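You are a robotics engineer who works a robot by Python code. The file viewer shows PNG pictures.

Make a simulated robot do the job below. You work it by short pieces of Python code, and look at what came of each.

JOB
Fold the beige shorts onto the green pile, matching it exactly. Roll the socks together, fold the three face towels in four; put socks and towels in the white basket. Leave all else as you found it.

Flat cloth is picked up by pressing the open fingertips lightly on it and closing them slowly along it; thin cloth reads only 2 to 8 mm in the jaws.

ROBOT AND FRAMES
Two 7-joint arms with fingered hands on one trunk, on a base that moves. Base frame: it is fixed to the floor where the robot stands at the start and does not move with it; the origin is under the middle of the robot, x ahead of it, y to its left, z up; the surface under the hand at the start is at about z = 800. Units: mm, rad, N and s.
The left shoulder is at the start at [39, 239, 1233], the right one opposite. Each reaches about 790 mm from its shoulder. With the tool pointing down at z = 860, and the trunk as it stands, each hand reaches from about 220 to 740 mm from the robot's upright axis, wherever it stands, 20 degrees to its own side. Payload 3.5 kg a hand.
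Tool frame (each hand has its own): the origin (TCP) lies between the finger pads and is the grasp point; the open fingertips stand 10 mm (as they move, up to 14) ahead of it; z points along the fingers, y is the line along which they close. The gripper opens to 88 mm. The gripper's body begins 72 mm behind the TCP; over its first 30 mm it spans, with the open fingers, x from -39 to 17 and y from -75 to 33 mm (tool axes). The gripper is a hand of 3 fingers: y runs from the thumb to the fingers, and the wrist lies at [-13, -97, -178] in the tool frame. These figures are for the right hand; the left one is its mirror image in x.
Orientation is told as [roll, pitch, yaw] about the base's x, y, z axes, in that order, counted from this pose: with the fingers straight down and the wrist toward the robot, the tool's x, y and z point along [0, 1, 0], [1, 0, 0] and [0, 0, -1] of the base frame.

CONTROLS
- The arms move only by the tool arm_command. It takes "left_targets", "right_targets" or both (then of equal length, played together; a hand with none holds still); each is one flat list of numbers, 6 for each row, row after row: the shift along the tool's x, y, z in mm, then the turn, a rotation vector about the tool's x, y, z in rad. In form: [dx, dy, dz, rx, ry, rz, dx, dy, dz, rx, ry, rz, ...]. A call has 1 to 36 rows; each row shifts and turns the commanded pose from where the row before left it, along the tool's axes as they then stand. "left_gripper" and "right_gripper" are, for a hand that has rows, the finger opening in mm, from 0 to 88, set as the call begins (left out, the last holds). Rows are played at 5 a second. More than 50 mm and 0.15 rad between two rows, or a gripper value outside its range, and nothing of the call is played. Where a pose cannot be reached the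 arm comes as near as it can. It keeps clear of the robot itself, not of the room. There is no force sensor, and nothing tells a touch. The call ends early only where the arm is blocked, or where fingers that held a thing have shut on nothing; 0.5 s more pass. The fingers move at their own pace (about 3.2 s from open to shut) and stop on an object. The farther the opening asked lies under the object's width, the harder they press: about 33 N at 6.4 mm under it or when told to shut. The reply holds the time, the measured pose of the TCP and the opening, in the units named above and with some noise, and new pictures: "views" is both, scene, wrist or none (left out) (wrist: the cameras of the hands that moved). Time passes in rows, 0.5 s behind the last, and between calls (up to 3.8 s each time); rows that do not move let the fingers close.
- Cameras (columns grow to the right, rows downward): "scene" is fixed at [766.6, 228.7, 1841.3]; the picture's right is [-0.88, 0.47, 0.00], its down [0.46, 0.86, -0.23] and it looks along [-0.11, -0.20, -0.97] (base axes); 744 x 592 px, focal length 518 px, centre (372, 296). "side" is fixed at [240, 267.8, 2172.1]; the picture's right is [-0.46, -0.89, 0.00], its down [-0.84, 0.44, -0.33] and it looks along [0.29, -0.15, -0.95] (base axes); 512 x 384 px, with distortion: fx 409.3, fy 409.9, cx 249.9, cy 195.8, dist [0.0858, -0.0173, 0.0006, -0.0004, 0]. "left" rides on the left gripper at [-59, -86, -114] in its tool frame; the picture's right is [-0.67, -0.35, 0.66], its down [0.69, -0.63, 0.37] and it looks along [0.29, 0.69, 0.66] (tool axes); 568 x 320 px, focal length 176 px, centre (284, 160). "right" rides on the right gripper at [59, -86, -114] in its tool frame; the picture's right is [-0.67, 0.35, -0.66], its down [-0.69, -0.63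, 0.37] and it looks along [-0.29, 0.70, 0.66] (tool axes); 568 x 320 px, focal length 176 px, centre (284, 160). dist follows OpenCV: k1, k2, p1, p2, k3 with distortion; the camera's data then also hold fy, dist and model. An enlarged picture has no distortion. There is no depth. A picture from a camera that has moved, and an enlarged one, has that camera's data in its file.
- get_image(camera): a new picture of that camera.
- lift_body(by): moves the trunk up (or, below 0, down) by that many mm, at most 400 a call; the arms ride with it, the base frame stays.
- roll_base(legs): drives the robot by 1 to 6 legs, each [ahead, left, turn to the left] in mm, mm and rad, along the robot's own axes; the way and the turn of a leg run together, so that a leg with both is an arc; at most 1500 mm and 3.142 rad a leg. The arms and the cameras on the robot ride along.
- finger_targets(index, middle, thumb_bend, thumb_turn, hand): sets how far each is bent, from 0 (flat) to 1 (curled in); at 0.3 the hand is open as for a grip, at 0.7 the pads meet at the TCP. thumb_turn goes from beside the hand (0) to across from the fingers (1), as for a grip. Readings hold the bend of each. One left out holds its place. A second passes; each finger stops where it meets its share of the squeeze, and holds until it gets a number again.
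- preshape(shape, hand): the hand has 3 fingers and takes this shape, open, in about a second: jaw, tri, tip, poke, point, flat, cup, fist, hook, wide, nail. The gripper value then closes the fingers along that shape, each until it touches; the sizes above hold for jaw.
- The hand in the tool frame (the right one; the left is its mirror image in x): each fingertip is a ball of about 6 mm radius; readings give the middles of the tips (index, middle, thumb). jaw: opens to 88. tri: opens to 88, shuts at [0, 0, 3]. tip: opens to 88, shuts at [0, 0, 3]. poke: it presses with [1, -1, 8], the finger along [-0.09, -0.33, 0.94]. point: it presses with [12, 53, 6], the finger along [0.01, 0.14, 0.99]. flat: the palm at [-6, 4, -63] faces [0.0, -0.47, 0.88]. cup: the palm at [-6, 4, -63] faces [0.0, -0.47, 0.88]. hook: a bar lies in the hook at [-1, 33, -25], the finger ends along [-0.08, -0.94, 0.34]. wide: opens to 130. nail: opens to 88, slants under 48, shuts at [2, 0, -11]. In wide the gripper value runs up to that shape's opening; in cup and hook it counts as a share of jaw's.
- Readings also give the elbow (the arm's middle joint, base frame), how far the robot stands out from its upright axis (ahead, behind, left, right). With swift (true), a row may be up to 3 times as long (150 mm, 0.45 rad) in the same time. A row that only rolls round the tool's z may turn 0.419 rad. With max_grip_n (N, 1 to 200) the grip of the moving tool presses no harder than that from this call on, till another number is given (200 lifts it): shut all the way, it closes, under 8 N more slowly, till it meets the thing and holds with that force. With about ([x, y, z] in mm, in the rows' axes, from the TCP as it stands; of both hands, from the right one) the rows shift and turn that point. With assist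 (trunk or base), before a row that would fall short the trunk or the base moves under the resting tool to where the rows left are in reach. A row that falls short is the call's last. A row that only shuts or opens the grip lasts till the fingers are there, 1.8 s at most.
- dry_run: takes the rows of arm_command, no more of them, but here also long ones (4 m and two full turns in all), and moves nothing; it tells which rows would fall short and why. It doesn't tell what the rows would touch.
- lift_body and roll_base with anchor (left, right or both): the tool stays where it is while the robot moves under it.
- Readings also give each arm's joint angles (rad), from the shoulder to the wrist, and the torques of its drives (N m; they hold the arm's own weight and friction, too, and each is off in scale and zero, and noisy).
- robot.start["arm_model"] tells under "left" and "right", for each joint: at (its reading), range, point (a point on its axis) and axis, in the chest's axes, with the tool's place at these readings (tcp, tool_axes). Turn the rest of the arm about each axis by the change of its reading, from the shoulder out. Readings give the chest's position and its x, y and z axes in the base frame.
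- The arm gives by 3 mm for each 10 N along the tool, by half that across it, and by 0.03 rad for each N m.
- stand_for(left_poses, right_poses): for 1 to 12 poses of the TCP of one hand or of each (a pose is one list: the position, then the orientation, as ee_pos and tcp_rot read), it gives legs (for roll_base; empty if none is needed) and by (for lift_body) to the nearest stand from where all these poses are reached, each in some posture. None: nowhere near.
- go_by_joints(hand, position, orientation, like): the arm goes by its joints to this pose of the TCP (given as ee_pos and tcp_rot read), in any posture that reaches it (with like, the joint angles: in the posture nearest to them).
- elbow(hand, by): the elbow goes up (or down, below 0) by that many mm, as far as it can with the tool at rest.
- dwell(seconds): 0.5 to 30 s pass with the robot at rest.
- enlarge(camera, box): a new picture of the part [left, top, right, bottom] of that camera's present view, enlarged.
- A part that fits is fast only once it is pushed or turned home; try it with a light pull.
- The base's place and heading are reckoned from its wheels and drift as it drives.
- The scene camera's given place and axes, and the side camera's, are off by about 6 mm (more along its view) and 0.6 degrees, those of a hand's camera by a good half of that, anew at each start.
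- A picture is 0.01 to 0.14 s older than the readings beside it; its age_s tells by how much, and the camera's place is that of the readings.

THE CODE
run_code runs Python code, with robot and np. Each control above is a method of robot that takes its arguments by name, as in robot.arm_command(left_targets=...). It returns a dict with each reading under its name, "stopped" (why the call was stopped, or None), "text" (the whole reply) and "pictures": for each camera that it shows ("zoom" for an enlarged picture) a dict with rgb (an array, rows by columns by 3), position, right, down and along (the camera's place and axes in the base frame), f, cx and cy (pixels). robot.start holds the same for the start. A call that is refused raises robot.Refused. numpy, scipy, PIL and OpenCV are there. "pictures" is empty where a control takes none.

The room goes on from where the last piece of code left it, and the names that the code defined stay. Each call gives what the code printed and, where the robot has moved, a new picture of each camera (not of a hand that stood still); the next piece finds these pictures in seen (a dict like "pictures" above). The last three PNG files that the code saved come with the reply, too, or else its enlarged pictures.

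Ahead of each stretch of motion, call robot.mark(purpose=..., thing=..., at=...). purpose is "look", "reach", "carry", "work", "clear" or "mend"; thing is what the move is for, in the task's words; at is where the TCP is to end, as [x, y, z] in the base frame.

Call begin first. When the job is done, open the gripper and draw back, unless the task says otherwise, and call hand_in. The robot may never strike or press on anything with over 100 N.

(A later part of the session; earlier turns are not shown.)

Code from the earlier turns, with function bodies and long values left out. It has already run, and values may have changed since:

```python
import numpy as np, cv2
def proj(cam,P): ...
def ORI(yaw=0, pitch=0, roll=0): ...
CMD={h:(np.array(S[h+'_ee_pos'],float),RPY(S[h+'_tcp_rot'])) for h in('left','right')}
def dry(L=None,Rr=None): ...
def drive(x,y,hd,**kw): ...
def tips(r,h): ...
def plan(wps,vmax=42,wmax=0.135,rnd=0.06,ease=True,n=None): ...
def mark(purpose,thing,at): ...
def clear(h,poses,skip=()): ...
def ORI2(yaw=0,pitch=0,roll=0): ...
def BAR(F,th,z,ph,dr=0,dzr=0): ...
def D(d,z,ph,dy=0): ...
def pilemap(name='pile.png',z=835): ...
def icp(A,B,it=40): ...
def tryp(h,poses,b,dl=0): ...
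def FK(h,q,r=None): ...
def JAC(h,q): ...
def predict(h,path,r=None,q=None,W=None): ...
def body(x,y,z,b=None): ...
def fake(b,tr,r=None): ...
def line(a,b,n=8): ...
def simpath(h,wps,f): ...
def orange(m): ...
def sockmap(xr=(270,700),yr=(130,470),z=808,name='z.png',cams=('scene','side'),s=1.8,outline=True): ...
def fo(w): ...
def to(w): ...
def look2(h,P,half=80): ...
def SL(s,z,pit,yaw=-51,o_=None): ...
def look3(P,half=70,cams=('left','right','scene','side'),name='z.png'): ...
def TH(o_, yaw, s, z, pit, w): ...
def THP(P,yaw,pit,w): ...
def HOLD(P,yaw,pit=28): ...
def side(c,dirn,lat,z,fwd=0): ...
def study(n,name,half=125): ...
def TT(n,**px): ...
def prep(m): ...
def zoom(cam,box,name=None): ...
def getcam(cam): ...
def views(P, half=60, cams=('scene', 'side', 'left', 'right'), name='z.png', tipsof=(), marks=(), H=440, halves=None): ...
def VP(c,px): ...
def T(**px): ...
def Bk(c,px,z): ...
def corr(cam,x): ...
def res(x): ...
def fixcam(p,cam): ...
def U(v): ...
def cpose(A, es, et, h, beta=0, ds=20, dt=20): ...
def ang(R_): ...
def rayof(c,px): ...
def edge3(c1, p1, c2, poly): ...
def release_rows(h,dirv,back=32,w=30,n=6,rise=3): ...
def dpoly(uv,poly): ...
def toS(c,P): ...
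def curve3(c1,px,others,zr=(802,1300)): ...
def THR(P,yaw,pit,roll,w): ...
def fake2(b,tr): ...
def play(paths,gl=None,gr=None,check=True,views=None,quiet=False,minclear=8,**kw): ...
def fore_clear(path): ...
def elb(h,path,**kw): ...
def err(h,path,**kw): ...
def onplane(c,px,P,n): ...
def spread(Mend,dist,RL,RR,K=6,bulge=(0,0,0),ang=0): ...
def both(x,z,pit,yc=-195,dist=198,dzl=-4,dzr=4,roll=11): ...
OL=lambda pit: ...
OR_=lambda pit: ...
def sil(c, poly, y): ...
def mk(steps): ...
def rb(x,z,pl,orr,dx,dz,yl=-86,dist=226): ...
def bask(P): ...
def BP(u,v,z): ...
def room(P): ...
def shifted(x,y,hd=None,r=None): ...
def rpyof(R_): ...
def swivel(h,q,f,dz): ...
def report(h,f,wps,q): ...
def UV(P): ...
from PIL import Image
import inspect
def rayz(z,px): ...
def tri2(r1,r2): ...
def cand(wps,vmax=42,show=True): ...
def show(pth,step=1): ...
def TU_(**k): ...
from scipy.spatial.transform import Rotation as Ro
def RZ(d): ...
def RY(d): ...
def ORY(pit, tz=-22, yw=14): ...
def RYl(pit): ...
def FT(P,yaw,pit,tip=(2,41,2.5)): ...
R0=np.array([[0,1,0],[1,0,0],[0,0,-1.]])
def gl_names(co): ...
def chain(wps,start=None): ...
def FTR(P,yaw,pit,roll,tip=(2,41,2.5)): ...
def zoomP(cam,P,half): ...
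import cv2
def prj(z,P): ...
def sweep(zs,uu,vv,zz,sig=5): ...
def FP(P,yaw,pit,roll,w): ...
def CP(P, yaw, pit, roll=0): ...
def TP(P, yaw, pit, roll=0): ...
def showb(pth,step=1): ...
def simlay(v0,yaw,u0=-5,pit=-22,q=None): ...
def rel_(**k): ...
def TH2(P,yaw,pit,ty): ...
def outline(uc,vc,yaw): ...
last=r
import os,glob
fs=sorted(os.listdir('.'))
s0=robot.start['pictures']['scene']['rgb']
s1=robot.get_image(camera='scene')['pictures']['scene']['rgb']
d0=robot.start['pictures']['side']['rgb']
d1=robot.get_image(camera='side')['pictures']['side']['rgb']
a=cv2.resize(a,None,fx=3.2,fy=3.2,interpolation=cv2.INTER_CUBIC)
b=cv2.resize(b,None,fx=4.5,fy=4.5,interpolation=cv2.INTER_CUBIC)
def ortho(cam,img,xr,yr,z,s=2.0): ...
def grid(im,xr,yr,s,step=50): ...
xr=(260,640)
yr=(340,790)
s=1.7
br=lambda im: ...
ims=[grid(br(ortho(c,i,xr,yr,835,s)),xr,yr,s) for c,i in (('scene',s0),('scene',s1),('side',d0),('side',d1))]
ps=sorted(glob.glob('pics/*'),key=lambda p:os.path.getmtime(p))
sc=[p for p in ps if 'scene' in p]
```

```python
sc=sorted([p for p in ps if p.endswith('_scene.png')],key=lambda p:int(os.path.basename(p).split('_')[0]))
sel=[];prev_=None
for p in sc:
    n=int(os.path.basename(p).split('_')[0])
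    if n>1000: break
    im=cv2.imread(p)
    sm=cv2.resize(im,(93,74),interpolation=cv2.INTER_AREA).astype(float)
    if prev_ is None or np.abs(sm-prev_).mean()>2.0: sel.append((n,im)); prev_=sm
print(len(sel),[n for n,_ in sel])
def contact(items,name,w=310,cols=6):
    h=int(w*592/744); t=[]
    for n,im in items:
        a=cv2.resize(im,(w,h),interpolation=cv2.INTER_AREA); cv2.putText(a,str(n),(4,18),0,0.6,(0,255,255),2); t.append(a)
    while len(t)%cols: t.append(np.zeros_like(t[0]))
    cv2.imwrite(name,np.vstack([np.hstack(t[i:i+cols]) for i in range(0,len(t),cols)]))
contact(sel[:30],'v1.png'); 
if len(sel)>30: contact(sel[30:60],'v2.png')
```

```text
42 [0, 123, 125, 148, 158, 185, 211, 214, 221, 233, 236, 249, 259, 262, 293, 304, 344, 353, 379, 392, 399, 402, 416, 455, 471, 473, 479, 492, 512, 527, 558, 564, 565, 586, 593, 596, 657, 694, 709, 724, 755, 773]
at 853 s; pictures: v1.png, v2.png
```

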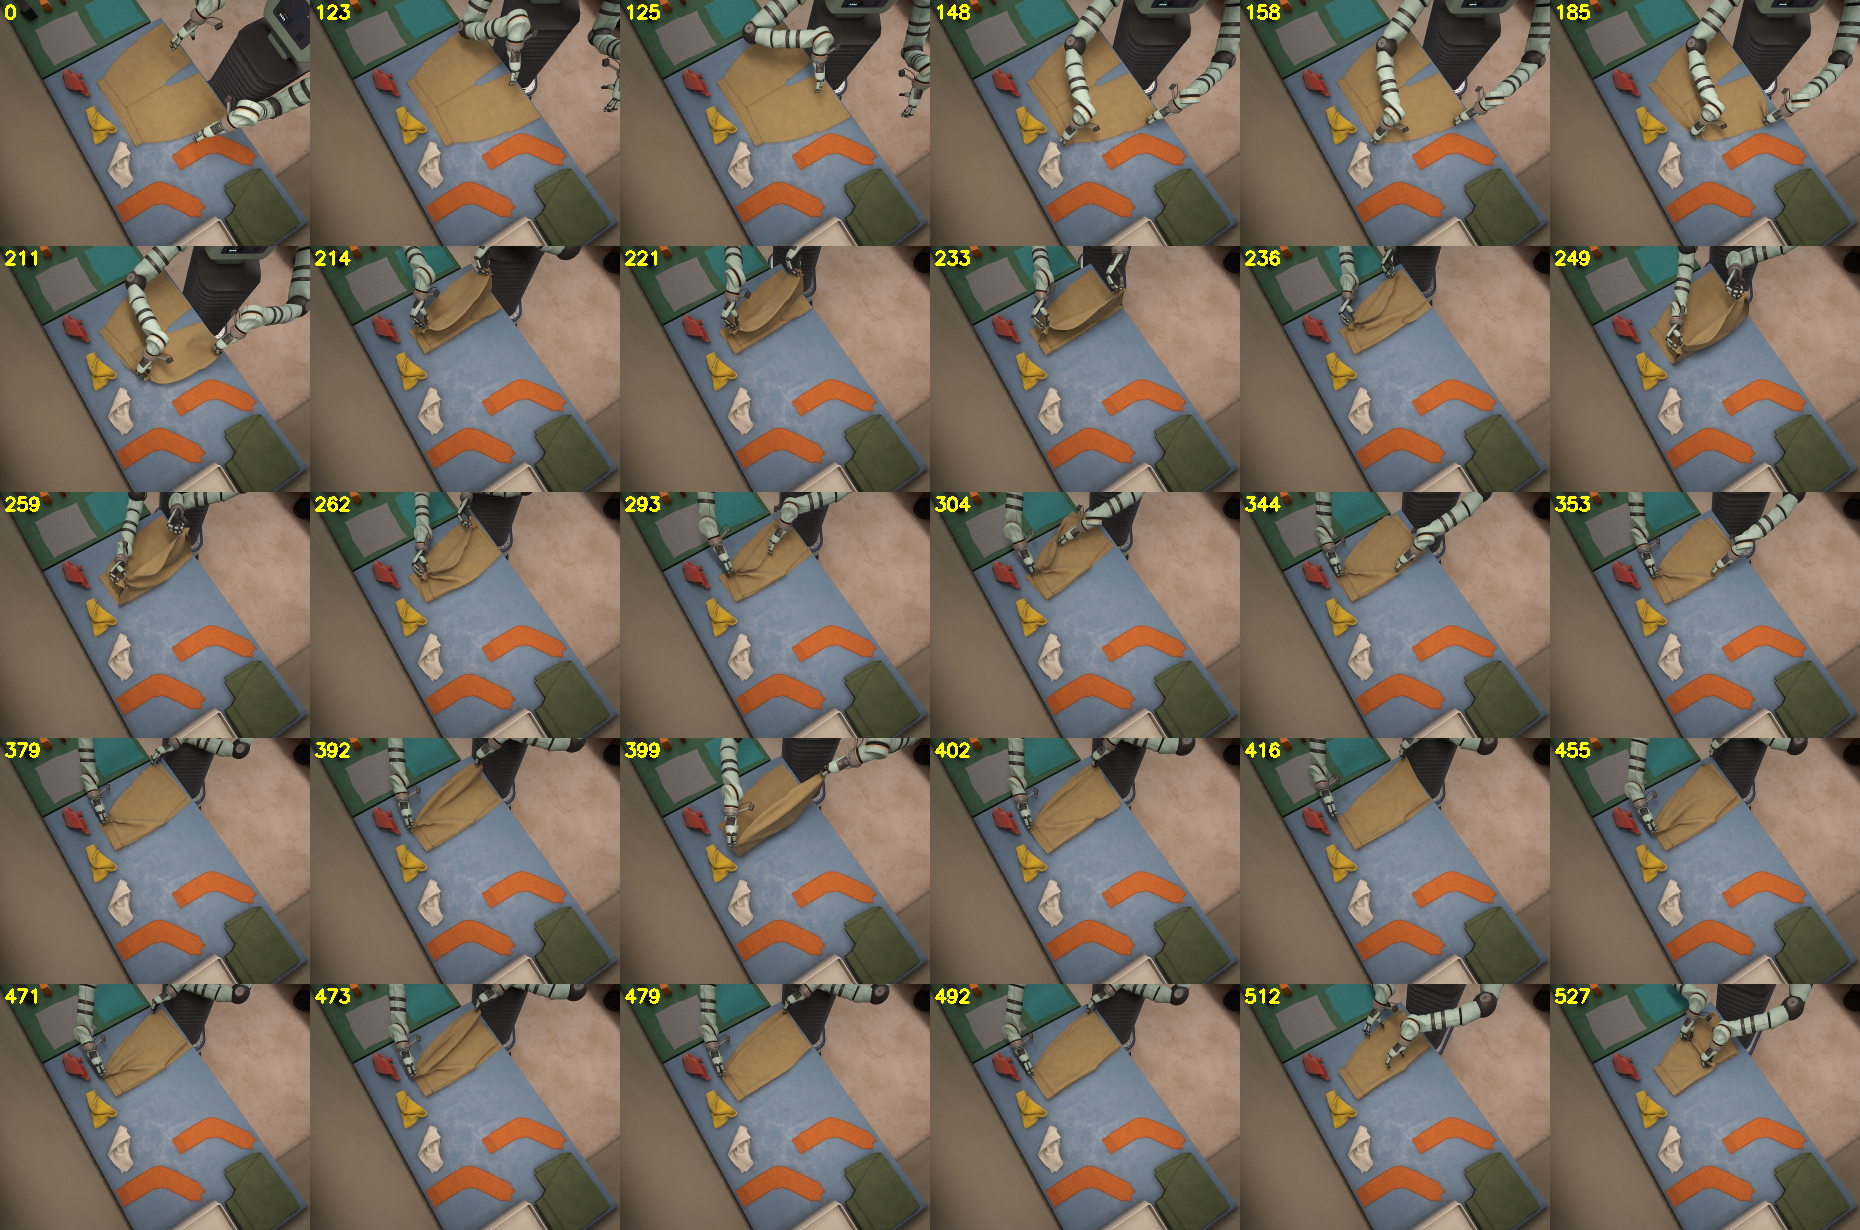

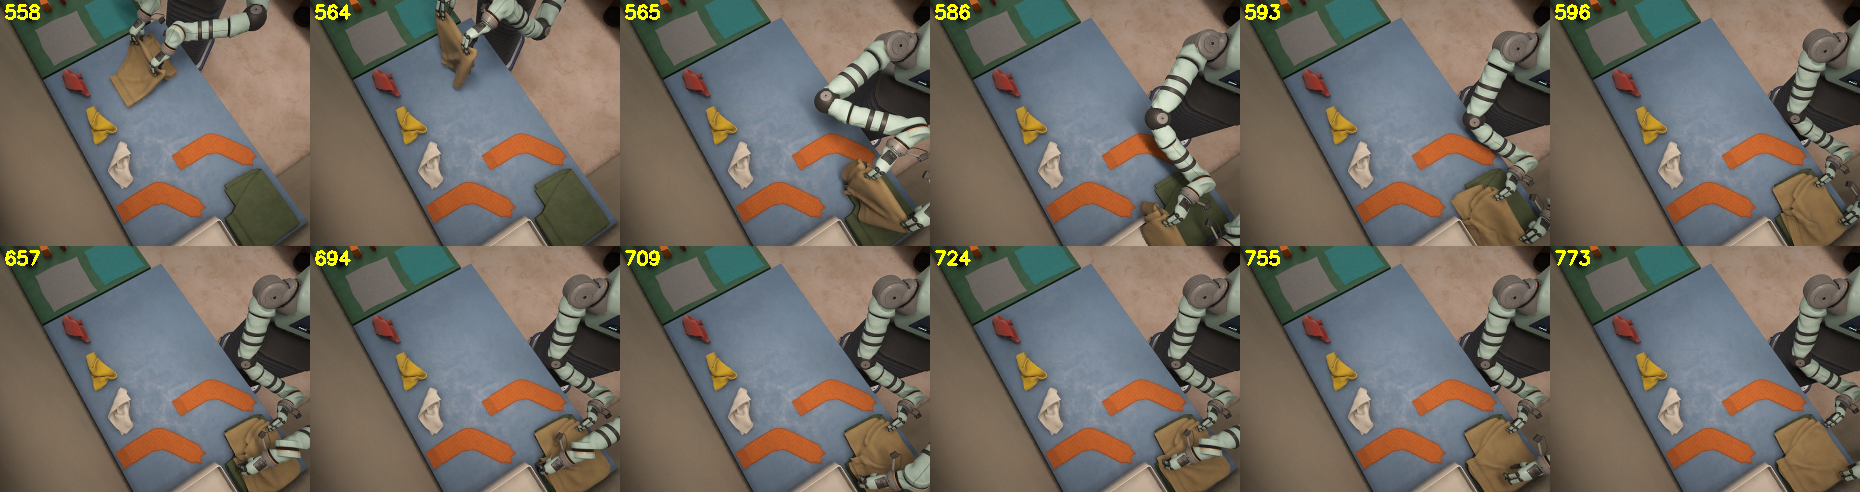

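```python
import json
num=lambda p:int(os.path.basename(p).split('_')[0])
items=[]
for p in sc:
    n=num(p)
    if 560<=n<=830:
        im=cv2.imread(p); items.append((n,im[250:592,420:744]))
uniq=[];prev_=None
for n,im in items:
    sm=cv2.resize(im,(81,85),interpolation=cv2.INTER_AREA).astype(float)
    if prev_ is None or np.abs(sm-prev_).mean()>1.5: uniq.append((n,im)); prev_=sm
print([n for n,_ in uniq])
t=[]
for n,im in uniq[:24]:
    a=im.copy(); cv2.putText(a,str(n),(4,18),0,0.6,(0,255,255),2); t.append(a)
while len(t)%6: t.append(np.zeros_like(t[0]))
cv2.imwrite('v1.png',np.vstack([np.hstack(t[i:i+6]) for i in range(0,len(t),6)]))
print(open('pics/596_scene.json').read()[:600])
def toolpose(j,h):
    c=json.load(open(j)); c=c.get('camera',c)
    Rc=np.array([c['right'],c['down'],c['along']]).T
    if h=='left': A=np.array([[-0.67,-0.35,0.66],[0.69,-0.63,0.37],[0.29,0.69,0.66]]).T; o=np.array([-59,-86,-114])
    else: A=np.array([[-0.67,0.35,-0.66],[-0.69,-0.63,0.37],[-0.29,0.70,0.66]]).T; o=np.array([59,-86,-114])
    R=Rc@np.linalg.inv(A); u_,_,v_=np.linalg.svd(R); R=u_@v_
    p=np.array(c['position'])-R@o
    e=Ro.from_matrix(R@R0.T).as_euler('ZYX',degrees=True)
    return np.round(p).astype(int).tolist(),[round(e[0]),round(-e[1]),round(e[2])]
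for j in sorted([p for p in ps if p.endswith('_left.json') or p.endswith('_right.json')],key=num):
    if 505<=num(j)<=800:
        try: print(os.path.basename(j),toolpose(j,'left' if 'left' in j else 'right'))
        except Exception as e: print(j,e); break
```

```text
[564, 565, 572, 586, 593, 596, 627, 651, 657, 674, 679, 694, 709, 724, 739, 755, 773, 791]
{"position": [766.6, 228.7, 1841.3], "right": [-0.8813, 0.4725, 0.0], "down": [0.46, 0.8581, -0.2281], "along": [-0.1078, -0.2011, -0.9736], "f": 518.5, "cx": 372.0, "cy": 296.0, "age_s": 0.087}
507_right.json ([807, -266, 828], [84, 36, 0])
507_left.json ([373, -436, 822], [8, 25, 0])
518_left.json ([548, -175, 857], [5, 0, 13])
519_right.json ([563, -368, 858], [5, 0, 13])
522_right.json ([563, -368, 858], [5, 0, 13])
522_left.json ([548, -175, 857], [5, 0, 13])
536_left.json ([539, -170, 813], [6, 0, 13])
536_right.json ([556, -344, 814], [6, 0, 13])
551_left.json ([540, -170, 813], [6, 0, 13])
551_right.json ([558, -344, 814], [6, 5, 13])
558_right.json ([563, -345, 915], [6, 10, 13])
558_left.json ([544, -171, 914], [6, 5, 13])
564_left.json ([549, -170, 1096], [6, 28, 13])
564_right.json ([569, -345, 1098], [6, 33, 13])
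572_left.json ([476, 559, 1096], [7, 28, 13])
572_right.json ([498, 384, 1098], [7, 33, 13])
578_right.json ([498, 385, 1098], [7, 33, 13])
578_left.json ([476, 559, 1096], [7, 28, 13])
586_left.json ([593, 693, 1005], [3, 52, 13])
586_right.json ([601, 518, 1009], [3, 57, 13])
593_right.json ([453, 509, 919], [4, 62, 13])
593_left.json ([446, 683, 916], [4, 57, 13])
608_left.json ([352, 677, 855], [4, 60, 13])
608_right.json ([359, 503, 858], [4, 65, 13])
613_left.json ([352, 677, 855], [4, 60, 13])
614_right.json ([359, 503, 858], [4, 65, 13])
639_left.json ([334, 675, 854], [4, 60, 13])
639_right.json ([348, 500, 857], [4, 65, 13])
647_right.json ([348, 500, 857], [4, 65, 13])
647_left.json ([334, 675, 854], [4, 60, 13])
651_right.json ([347, 501, 858], [4, 65, 13])
651_left.json ([332, 675, 859], [4, 60, 12])
667_left.json ([548, 560, 885], [12, 18, 0])
667_right.json ([348, 501, 857], [4, 65, 13])
674_left.json ([541, 550, 843], [12, 18, 0])
674_right.json ([347, 500, 857], [4, 65, 13])
679_right.json ([348, 500, 857], [4, 65, 13])
679_left.json ([563, 552, 842], [12, 18, 0])
706_right.json ([347, 500, 858], [4, 65, 13])
706_left.json ([578, 554, 842], [12, 18, 0])
721_left.json ([576, 590, 904], [-8, 15, 0])
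721_right.json ([348, 500, 857], [4, 65, 13])
736_left.json ([551, 549, 844], [8, 18, 0])
736_right.json ([347, 501, 857], [4, 65, 13])
751_left.json ([562, 558, 844], [8, 18, 0])
751_right.json ([348, 500, 858], [4, 65, 13])
765_right.json ([349, 501, 861], [4, 65, 13])
765_left.json ([479, 600, 960], [8, 18, 0])
768_left.json ([479, 600, 960], [8, 18, 0])
768_right.json ([349, 501, 861], [4, 65, 13])
783_right.json ([305, 498, 862], [4, 65, 13])
783_left.json ([372, 661, 927], [3, 9, 10])
785_left.json ([372, 662, 927], [3, 9, 10])
785_right.json ([305, 498, 862], [4, 65, 13])
791_right.json ([305, 498, 862], [4, 65, 13])
791_left.json ([332, 685, 857], [1, 22, 13])
at 853 s; pictures: v1.png
```

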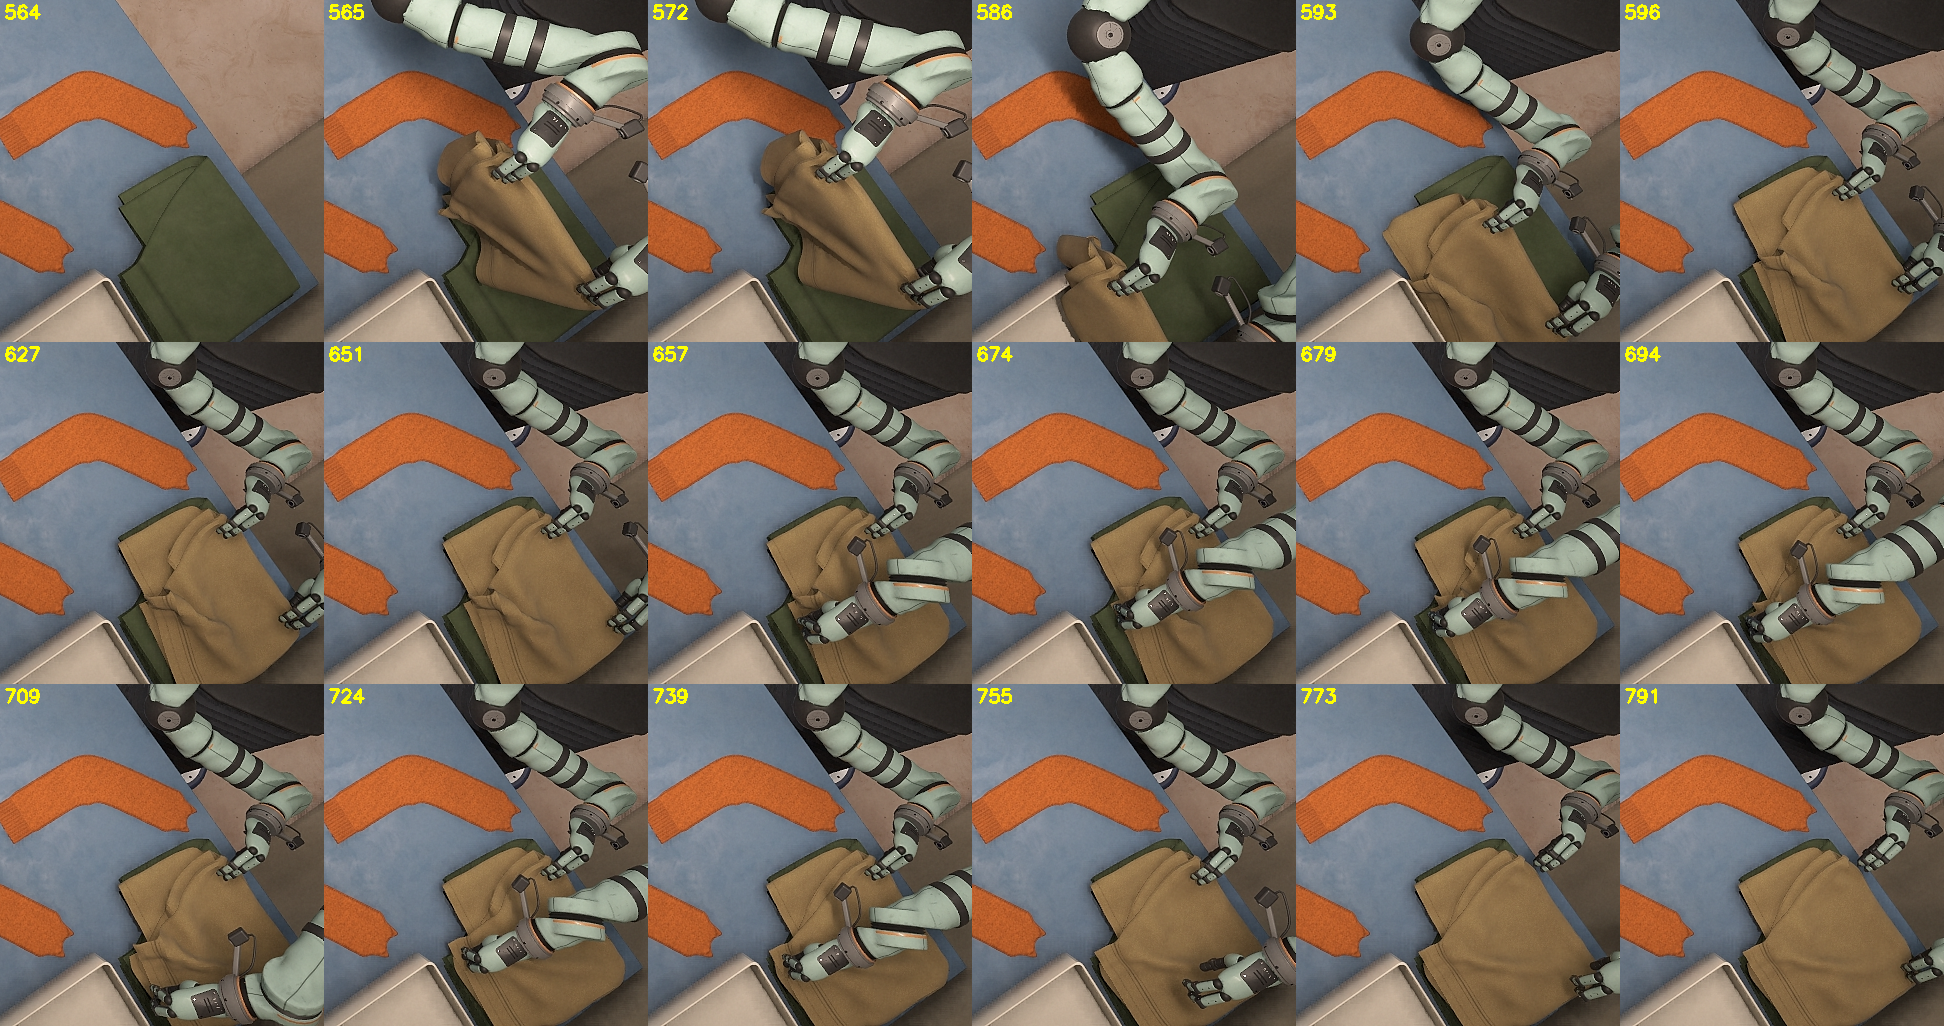

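```python
sd=sorted([p for p in ps if p.endswith('_side.png')],key=num)
print([num(p) for p in sc[-14:]],[num(p) for p in sd[-14:]])
def greenness(p):
    im=cv2.imread(p)[...,::-1]; return im[575:590,630:690].reshape(-1,3).mean(0).round()
for p in sc[-14:]: print(num(p),greenness(p))
```

```text
[3340, 3343, 3351, 3360, 3367, 3374, 3381, 3382, 3387, 3391, 3392, 3402, 3404, 3405] [3360, 3363, 3367, 3370, 3374, 3378, 3381, 3384, 3389, 3391, 3397, 3403, 3406, 3407]
3340 [91. 73. 50.]
3343 [89. 71. 49.]
3351 [89. 71. 49.]
3360 [74. 61. 43.]
3367 [95. 91. 74.]
3374 [90. 85. 68.]
3381 [57. 58. 39.]
3382 [57. 58. 39.]
3387 [57. 58. 40.]
3391 [58. 58. 40.]
3392 [57. 58. 40.]
3402 [57. 58. 40.]
3404 [57. 58. 40.]
3405 [57. 58. 40.]
at 853 s; pictures: none, as the robot has not moved
```

```python
rd=lambda p:cv2.imread(p)[...,::-1].copy()
full_sc=[p for p in sc if 3230<num(p)<3375 and cv2.imread(p).shape[:2]==(592,744)]
cands=[(num(p),float(np.abs(rd(p)[400:592,535:725].astype(float).mean(2)).std())) for p in full_sc]
print([c[0] for c in cands])
# picture with the arm away from the pile: white-towel pickup
def beige_frac(im):
    r,g,b=[im[...,i].astype(float) for i in range(3)]
    return ((r>g*1.12)&(g>b*1.25)).sum()
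best=max([p for p in sc if 2900<num(p)<3375 and cv2.imread(p).shape[:2]==(592,744)],key=lambda p:beige_frac(rd(p)[400:592,535:725]))
bests=max([p for p in sd if 2900<num(p)<3375 and cv2.imread(p).shape[:2]==(384,512)],key=lambda p:beige_frac(rd(p)[280:384,60:200]))
print(best,bests)
sB=rd(best); dB=rd(bests)
xr=(260,640);yr=(340,790);s=1.7
ims=[grid(br(ortho(c,i,xr,yr,838,s)),xr,yr,s) for c,i in (('scene',sB),('scene',s1),('side',dB),('side',d1))]
Image.fromarray(np.vstack([np.hstack(ims[:2]),np.hstack(ims[2:])])).save('v1.png')
```

```text
[3237, 3245, 3252, 3264, 3267, 3275, 3278, 3284, 3287, 3293, 3296, 3302, 3303, 3311, 3319, 3322, 3332, 3340, 3343, 3351, 3360, 3367, 3374]
pics/3302_scene.png pics/3239_side.png
at 853 s; pictures: v1.png
```

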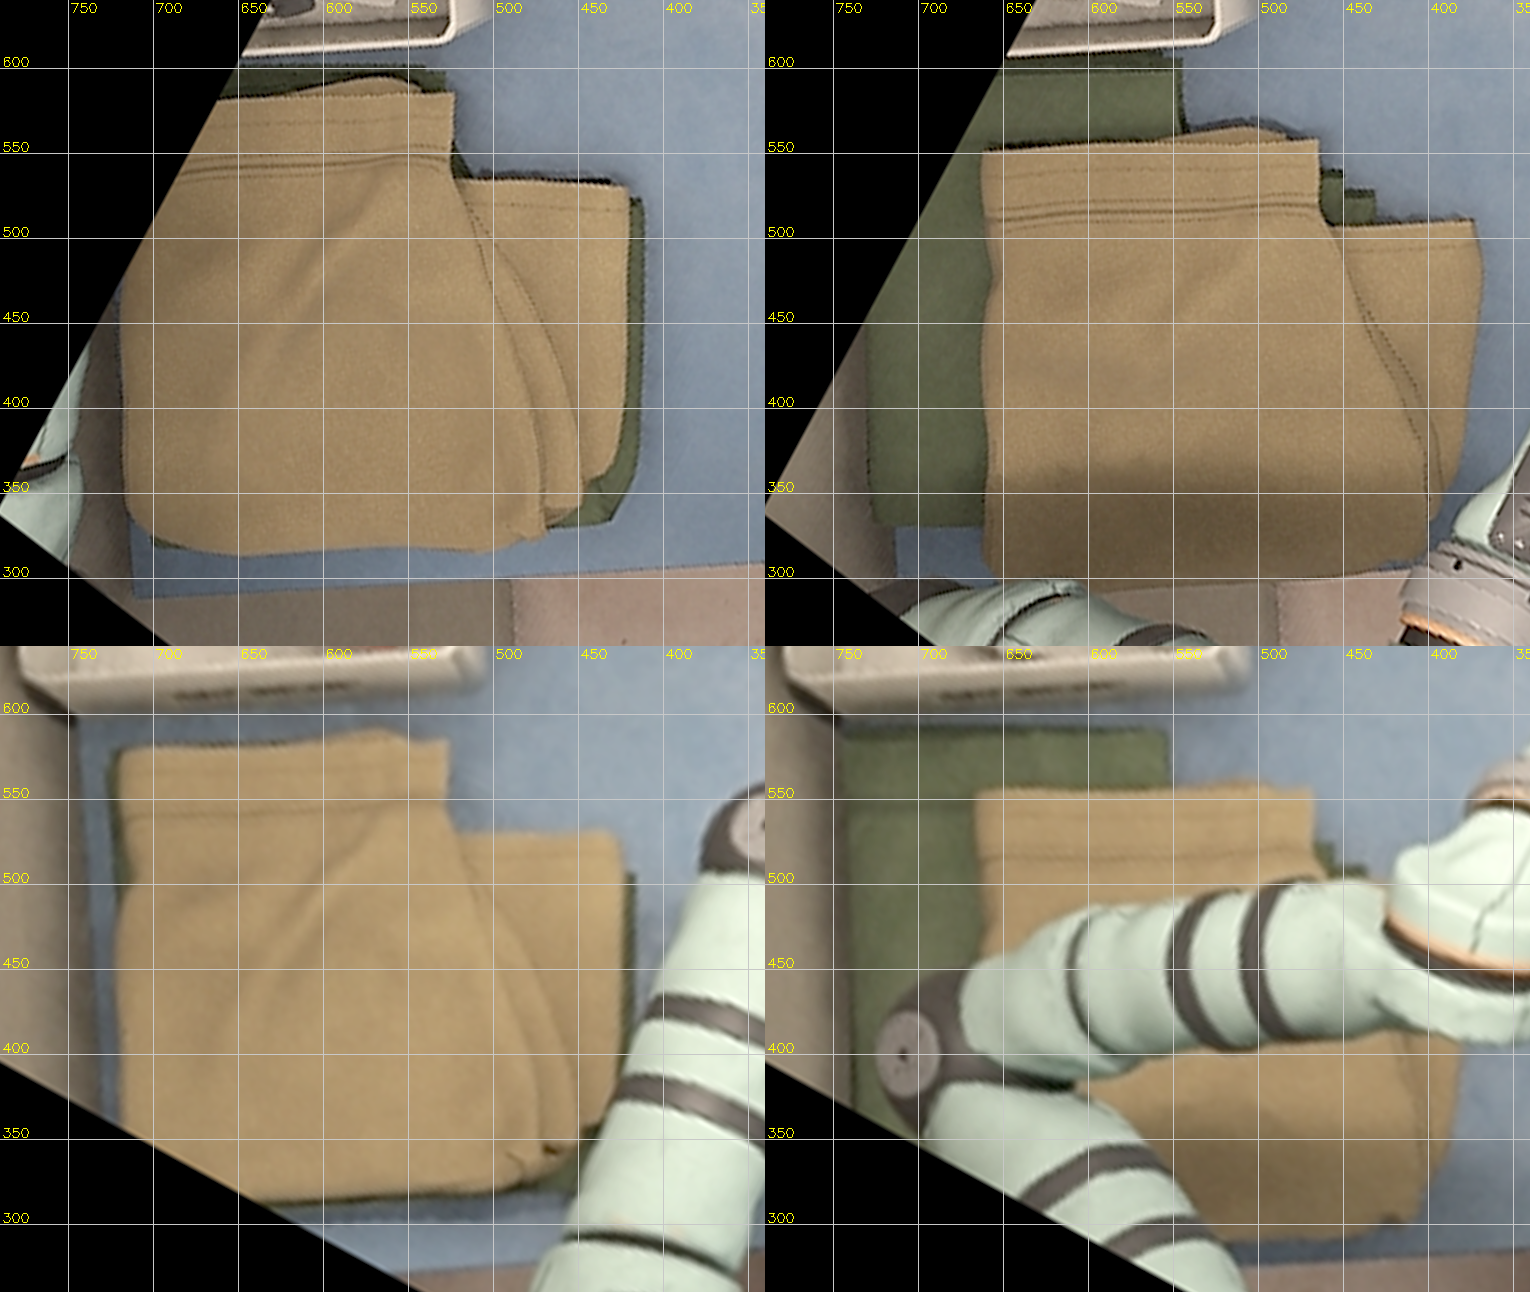

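```python
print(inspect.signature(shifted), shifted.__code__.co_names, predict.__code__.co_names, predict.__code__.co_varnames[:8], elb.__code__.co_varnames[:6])
def circ(h,path,**kw):
    out=predict(h,path,**kw); worst={'wall':1e9,'low':1e9}; qs=[]
    for q,J in [(o[0],o[1]) for o in out]:
        Sx,E,Wp=J[1],J[3],J[5]; a=(Wp-Sx)/np.linalg.norm(Wp-Sx); c=Sx+a*((E-Sx)@a)
        pts=np.array([c+Ro.from_rotvec(a*t).apply(E-c) for t in np.linspace(0,2*np.pi,48)])
        worst['wall']=min(worst['wall'],float((738+0.05*(pts[:,0]-270)-pts[:,1]).min()-58))
        over=pts[pts[:,0]>215]
        if len(over): worst['low']=min(worst['low'],float(over[:,2].min()-58-850))
        qs.append(q)
    qs=np.array(qs); rg=np.array(robot.start['arm_model'][h]['range'])
    marg=np.minimum(qs-rg[:,0],rg[:,1]-qs).min(0)
    return {k:round(v) for k,v in worst.items()},'joint margin',np.round(marg,2).tolist()
Rd=ORI(14,2,8)
Pa=np.array([452,595,838]); Pb=Pa+np.array([34,75,0])
wps=[(np.array([535,440,1010]),ORI(-5,10,3)),(Pa+np.array([8,-10,75]),Rd),(Pa,Rd),(Pb,Rd),(Pb+np.array([0,-10,70]),Rd)]
pth=chain(wps)[::2]
for bx,by in [(40,130),(20,110),(0,110),(0,140),(-20,140)]:
    f_=shifted(bx,by)
    print(bx,by,circ('left',pth,r=f_),err('left',pth,r=f_),elb('left',pth,r=f_)[1:4:2])
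```

```text
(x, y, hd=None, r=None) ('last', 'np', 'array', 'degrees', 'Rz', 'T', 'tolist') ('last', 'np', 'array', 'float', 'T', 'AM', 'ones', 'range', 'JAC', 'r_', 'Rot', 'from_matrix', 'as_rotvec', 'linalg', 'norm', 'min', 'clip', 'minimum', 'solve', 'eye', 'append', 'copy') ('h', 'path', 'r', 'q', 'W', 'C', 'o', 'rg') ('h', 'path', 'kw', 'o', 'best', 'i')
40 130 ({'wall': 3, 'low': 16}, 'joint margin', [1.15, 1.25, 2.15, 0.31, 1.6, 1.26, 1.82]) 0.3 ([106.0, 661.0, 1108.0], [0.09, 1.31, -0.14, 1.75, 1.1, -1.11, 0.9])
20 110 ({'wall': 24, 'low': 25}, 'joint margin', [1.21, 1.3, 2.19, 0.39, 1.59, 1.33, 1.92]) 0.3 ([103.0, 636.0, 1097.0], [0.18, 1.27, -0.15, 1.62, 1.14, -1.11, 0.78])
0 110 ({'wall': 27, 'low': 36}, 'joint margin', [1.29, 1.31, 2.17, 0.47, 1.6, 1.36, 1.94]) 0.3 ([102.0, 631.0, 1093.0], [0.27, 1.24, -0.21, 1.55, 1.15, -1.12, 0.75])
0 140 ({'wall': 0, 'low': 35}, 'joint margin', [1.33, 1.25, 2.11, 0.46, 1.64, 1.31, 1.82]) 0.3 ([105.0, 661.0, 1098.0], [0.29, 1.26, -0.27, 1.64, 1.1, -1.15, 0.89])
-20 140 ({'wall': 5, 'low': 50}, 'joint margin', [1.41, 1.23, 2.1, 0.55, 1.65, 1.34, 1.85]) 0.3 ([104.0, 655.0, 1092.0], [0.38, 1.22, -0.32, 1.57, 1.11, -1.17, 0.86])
at 853 s; pictures: none, as the robot has not moved
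```

```python
mark('mend','beige shorts (slide back onto the green pile)',Pb)
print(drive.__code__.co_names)
r=drive(0,110,0.6,anchor='left')
print(last['text'])
print(CMD['left'][0],CMD['right'][0])
```

```text
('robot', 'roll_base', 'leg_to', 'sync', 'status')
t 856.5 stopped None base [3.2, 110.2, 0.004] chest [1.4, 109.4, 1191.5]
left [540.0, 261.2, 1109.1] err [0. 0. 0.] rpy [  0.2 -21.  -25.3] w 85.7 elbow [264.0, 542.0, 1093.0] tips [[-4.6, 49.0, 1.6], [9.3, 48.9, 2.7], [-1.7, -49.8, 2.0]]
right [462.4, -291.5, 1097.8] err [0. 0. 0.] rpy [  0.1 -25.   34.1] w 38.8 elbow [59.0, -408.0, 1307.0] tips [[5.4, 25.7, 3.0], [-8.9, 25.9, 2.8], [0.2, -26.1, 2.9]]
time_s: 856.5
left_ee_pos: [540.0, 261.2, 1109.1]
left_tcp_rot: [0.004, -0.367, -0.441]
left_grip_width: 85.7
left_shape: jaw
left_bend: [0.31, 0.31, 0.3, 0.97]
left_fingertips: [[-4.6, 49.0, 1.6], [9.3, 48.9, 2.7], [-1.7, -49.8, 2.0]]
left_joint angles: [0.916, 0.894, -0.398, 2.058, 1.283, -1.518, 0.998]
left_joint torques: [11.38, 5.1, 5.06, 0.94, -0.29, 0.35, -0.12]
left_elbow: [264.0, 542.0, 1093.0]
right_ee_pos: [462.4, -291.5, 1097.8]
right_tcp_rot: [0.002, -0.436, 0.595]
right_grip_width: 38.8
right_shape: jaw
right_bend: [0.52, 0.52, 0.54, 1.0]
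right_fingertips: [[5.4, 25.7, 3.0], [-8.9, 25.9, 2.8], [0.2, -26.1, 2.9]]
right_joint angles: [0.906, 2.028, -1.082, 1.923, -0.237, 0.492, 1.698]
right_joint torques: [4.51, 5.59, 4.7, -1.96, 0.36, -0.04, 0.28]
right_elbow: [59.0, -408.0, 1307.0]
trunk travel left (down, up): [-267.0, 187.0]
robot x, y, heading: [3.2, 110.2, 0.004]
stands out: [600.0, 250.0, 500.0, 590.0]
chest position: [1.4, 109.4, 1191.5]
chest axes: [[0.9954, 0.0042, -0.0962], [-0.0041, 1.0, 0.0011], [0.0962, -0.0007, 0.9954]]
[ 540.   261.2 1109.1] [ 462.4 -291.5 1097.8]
at 856 s; pictures: scene, right, side
```

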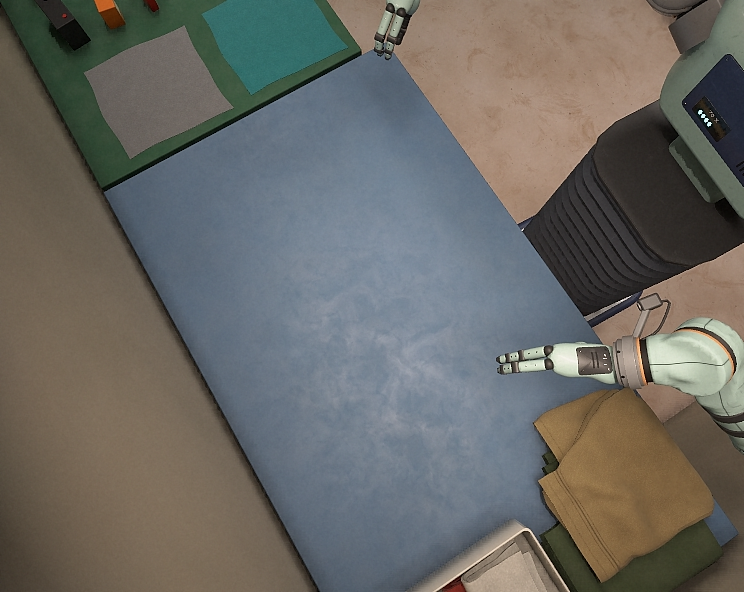

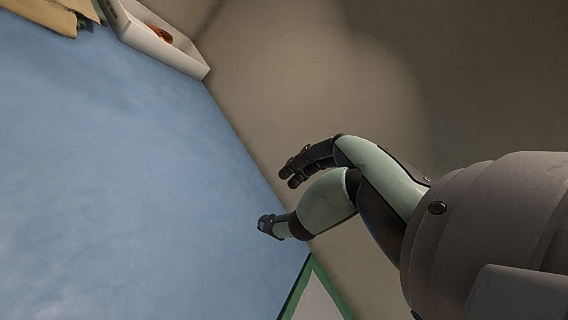

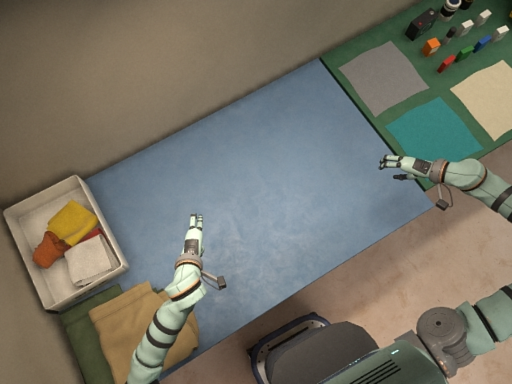

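```python
views(np.array(last['left_ee_pos']),70,cams=('scene','side'),name='v2.png',tipsof=('left',),H=500)
views(np.array([540,560,835]),110,cams=('scene','side'),name='v1.png',H=500)
pilemap('v3.png',838)
```

```text
at 856 s; pictures: v2.png, v1.png, v3.png
```

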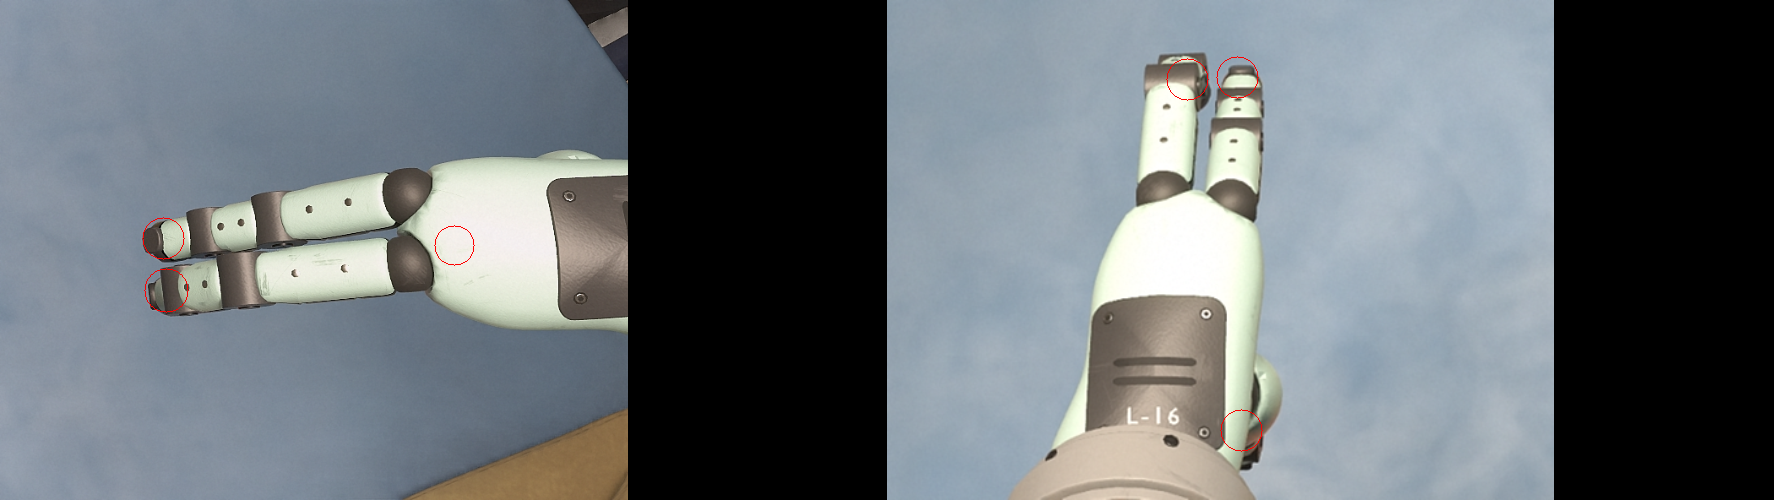

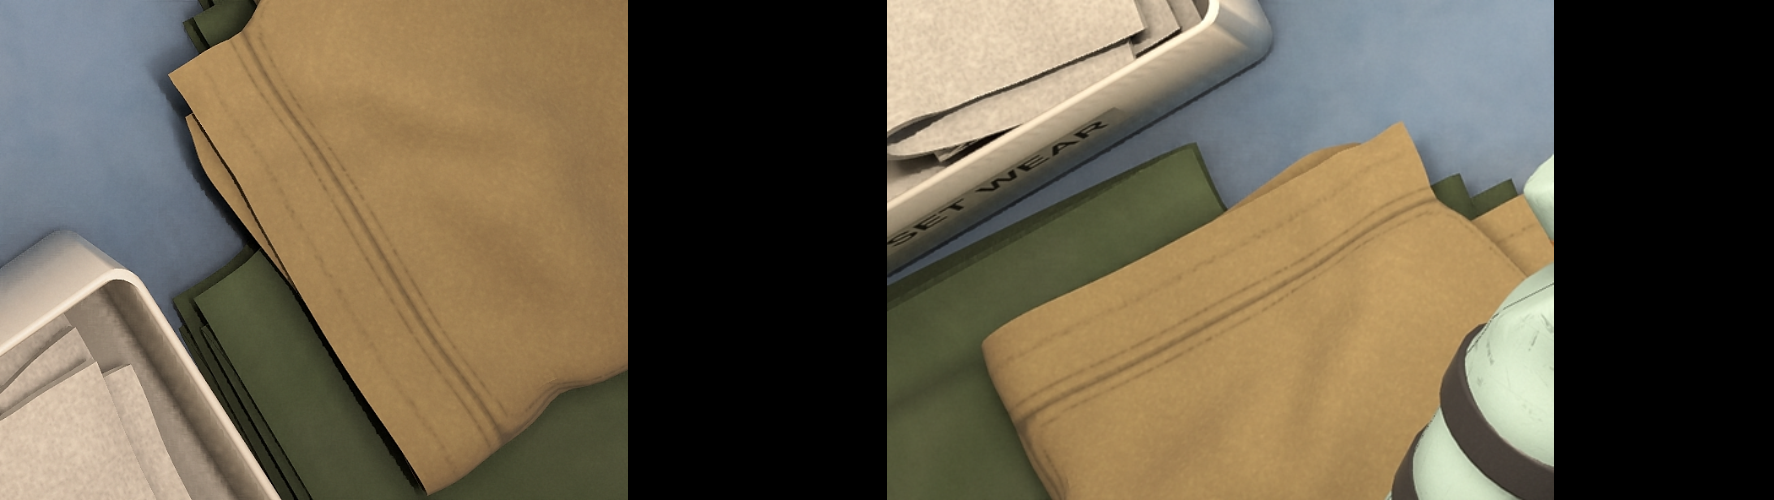

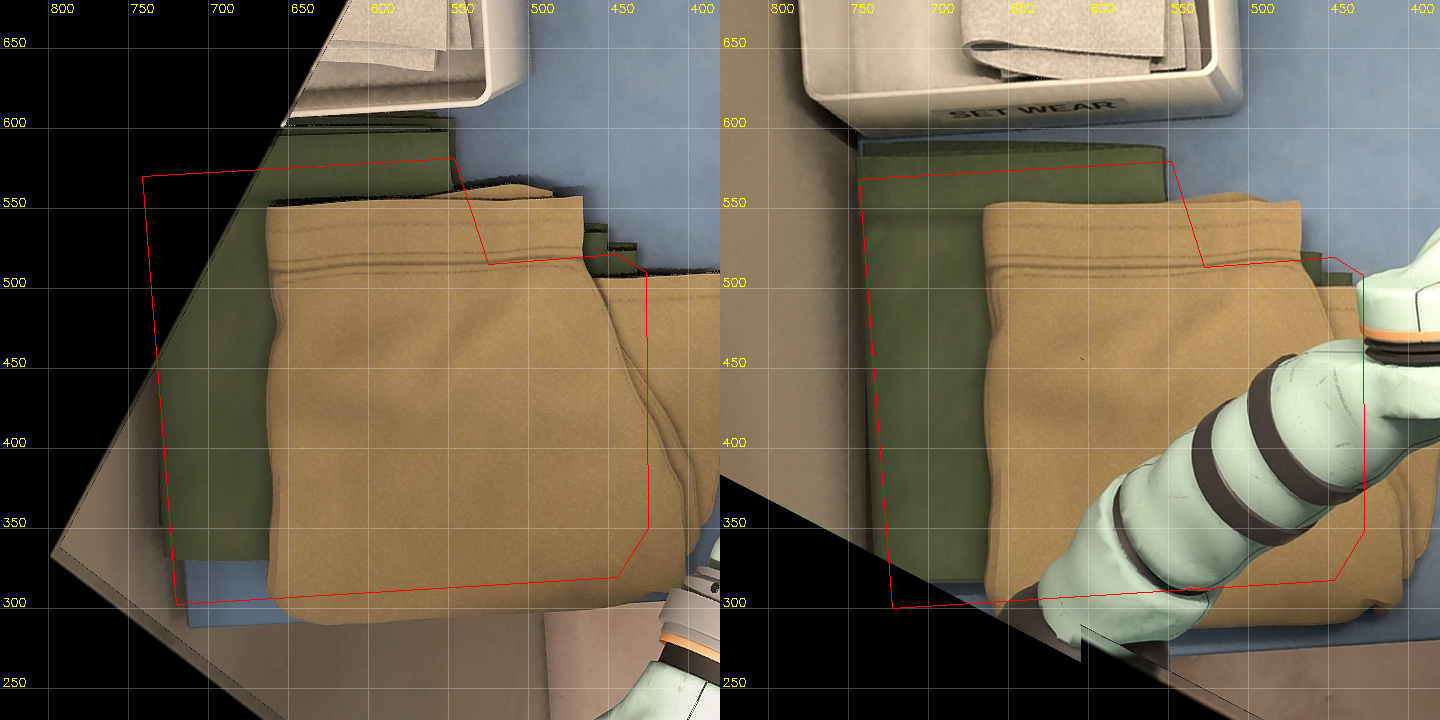

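```python
print(T(scene=(169,74),side=(1400,122)),T(scene=(428,493),side=(983,343)),T(scene=(196,298),side=(1190,160)))
Rd=ORI(14,1,6)
Pa=np.array([450,588,843.])
wps=[(np.array([535,430,1020]),ORI(-5,10,3)),(Pa+np.array([10,-14,85]),ORI(12,3,6)),(Pa+np.array([0,0,22]),Rd)]
pth=plan({'left':wps},34,0.11)['left']
print(len(pth),circ('left',pth),err('left',pth),clear('left',pth)); print(dry(L=pth))
c_=circ('left',pth); assert min(c_[0].values())>15 and min(c_[2])>0.3
play({'left':pth},gl=64)
print(last['left_joint torques'], np.round(tips(last,'left'),1))
views(np.array([460,600,840]),130,cams=('scene','side','left'),name='v1.png',tipsof=('left',))
```

```text
(array([556.1, 468.6, 831.7]), [1.0, 1.0]) (array([550.9, 663.7, 837.3]), [0.8, 0.8]) (array([590.7, 563.2, 802.5]), [1.4, 1.4])
15 ({'wall': 25, 'low': 37}, 'joint margin', [1.25, 1.3, 2.17, 0.46, 1.59, 1.34, 1.95]) 0.2 (95, 14, 'thumb', 'table')
every row is in reach
left fingertips at the last pose, as now bent (base frame): [[499.0, 596.0, 862.0], [496.0, 610.0, 863.0], [402.0, 577.0, 861.0]]
t 859.9 stopped None base [3.2, 110.2, 0.004] chest [0.8, 110.5, 1190.9]
left [450.1, 589.1, 864.5] err [ 0.1  1.1 -0.5] rpy [ 5.9 -1.1 13.7] w 61.5 elbow [74.0, 625.0, 1065.0] tips [[-5.4, 37.7, 3.0], [8.9, 36.7, 3.3], [-0.1, -37.8, 1.0]]
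[5.54, 9.67, 5.63, 2.1, -0.25, 0.23, -0.09] [[488.  593.1 861.7]
 [483.6 606.7 862.8]
 [413.4 580.2 862.8]]
at 860 s; pictures: scene, left, side, v1.png
```

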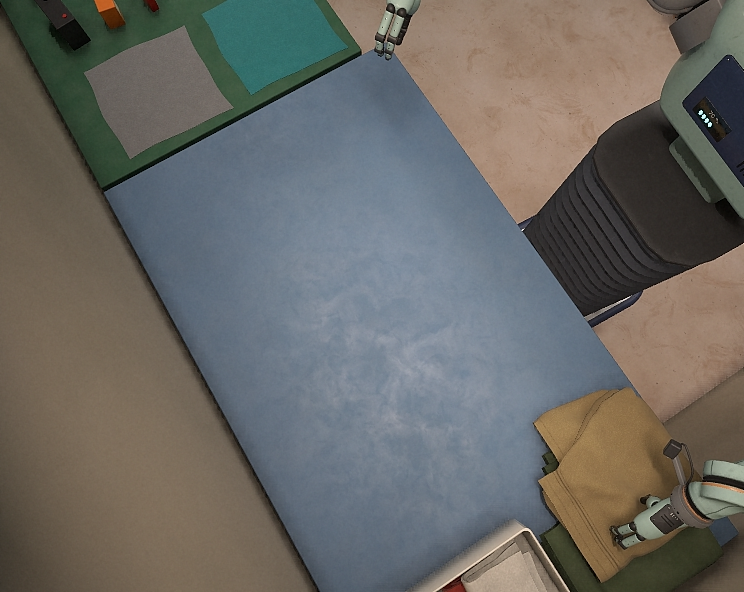

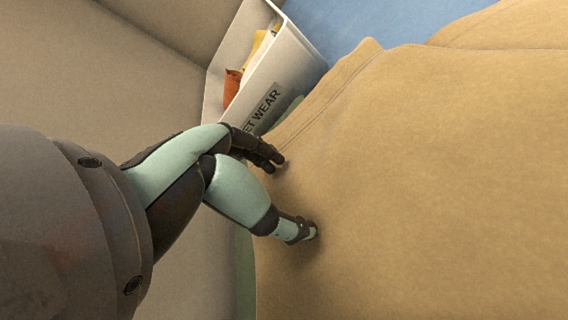

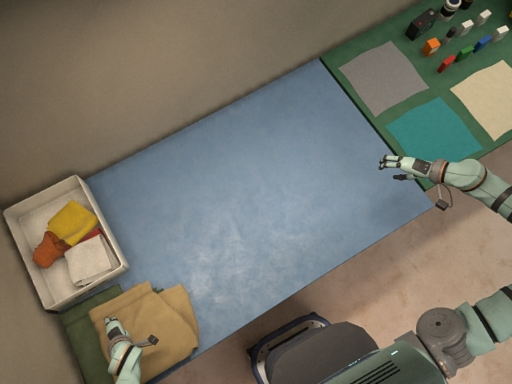

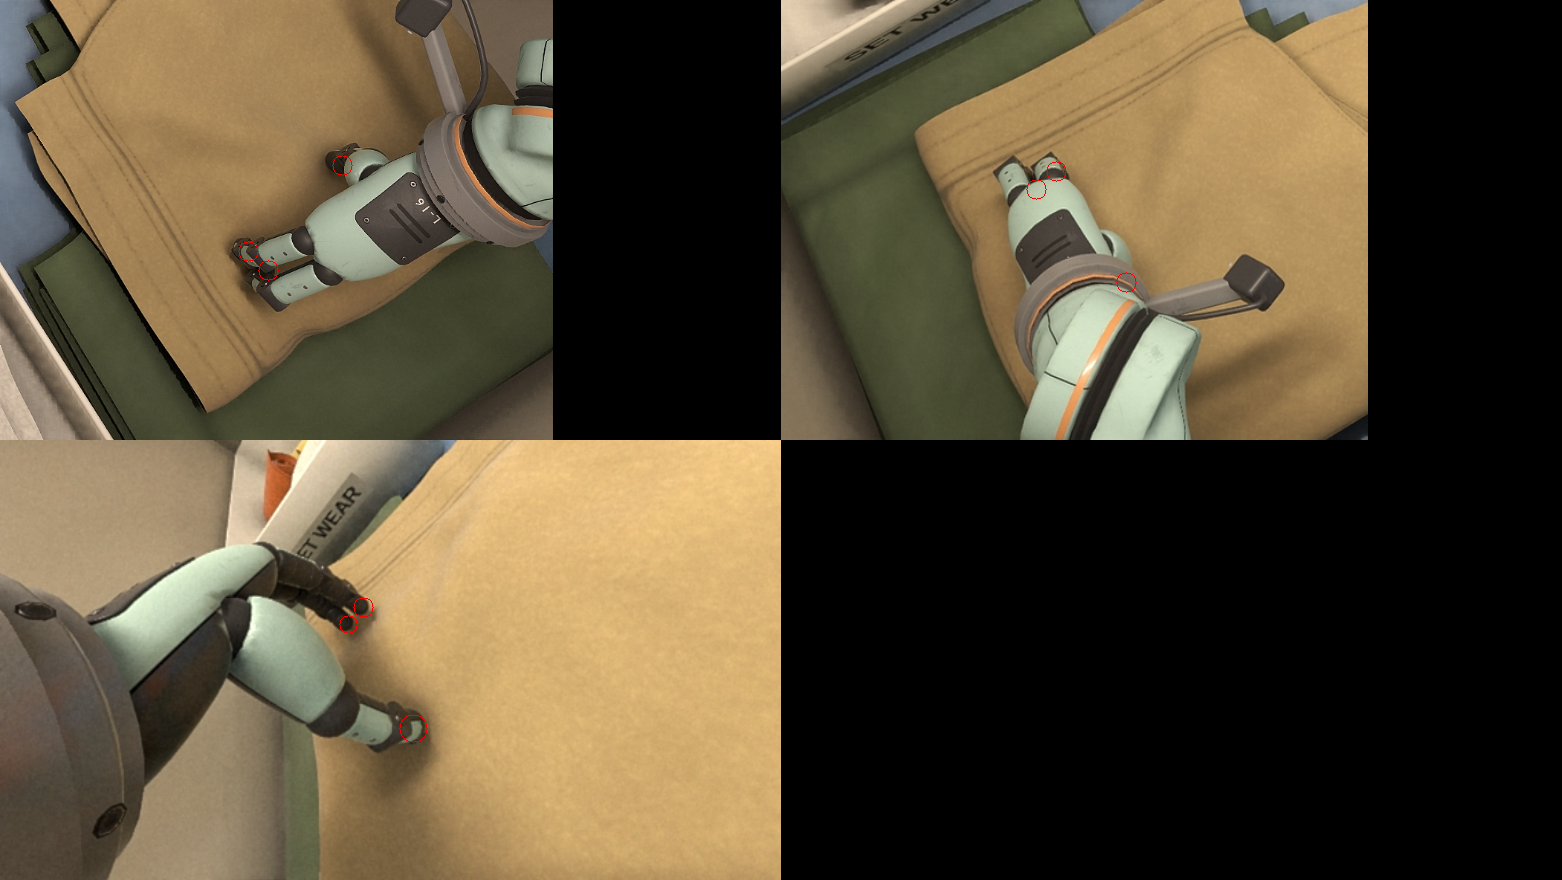

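```python
import inspect
for k in ('left_ee_pos','left_tcp_rot','left_grip_width','left_bend','left_fingertips','left_joint angles','left_joint torques','left_elbow','robot x, y, heading'): print(k,last[k])
print(CMD['left'][0], tips(last,'left'))
pilemap('pile.png',838)
views(np.array([450,590,838]),half=110,cams=('scene','side','left'),name='z.png',tipsof=('left',))
```

```text
left_ee_pos [450.1, 589.1, 864.5]
left_tcp_rot [0.103, -0.019, 0.239]
left_grip_width 61.5
left_bend [0.41, 0.41, 0.43, 0.99]
left_fingertips [[-5.4, 37.7, 3.0], [8.9, 36.7, 3.3], [-0.1, -37.8, 1.0]]
left_joint angles [0.093, 1.166, -0.15, 1.833, 0.995, -1.22, 1.005]
left_joint torques [5.54, 9.67, 5.63, 2.1, -0.25, 0.23, -0.09]
left_elbow [74.0, 625.0, 1065.0]
robot x, y, heading [3.2, 110.2, 0.004]
[450. 588. 865.] [[487.98565778 593.12005838 861.6775781 ]
 [483.61800973 606.72796003 862.83025472]
 [413.39884473 580.16094975 862.77704262]]
at 860 s; pictures: pile.png, z.png
```

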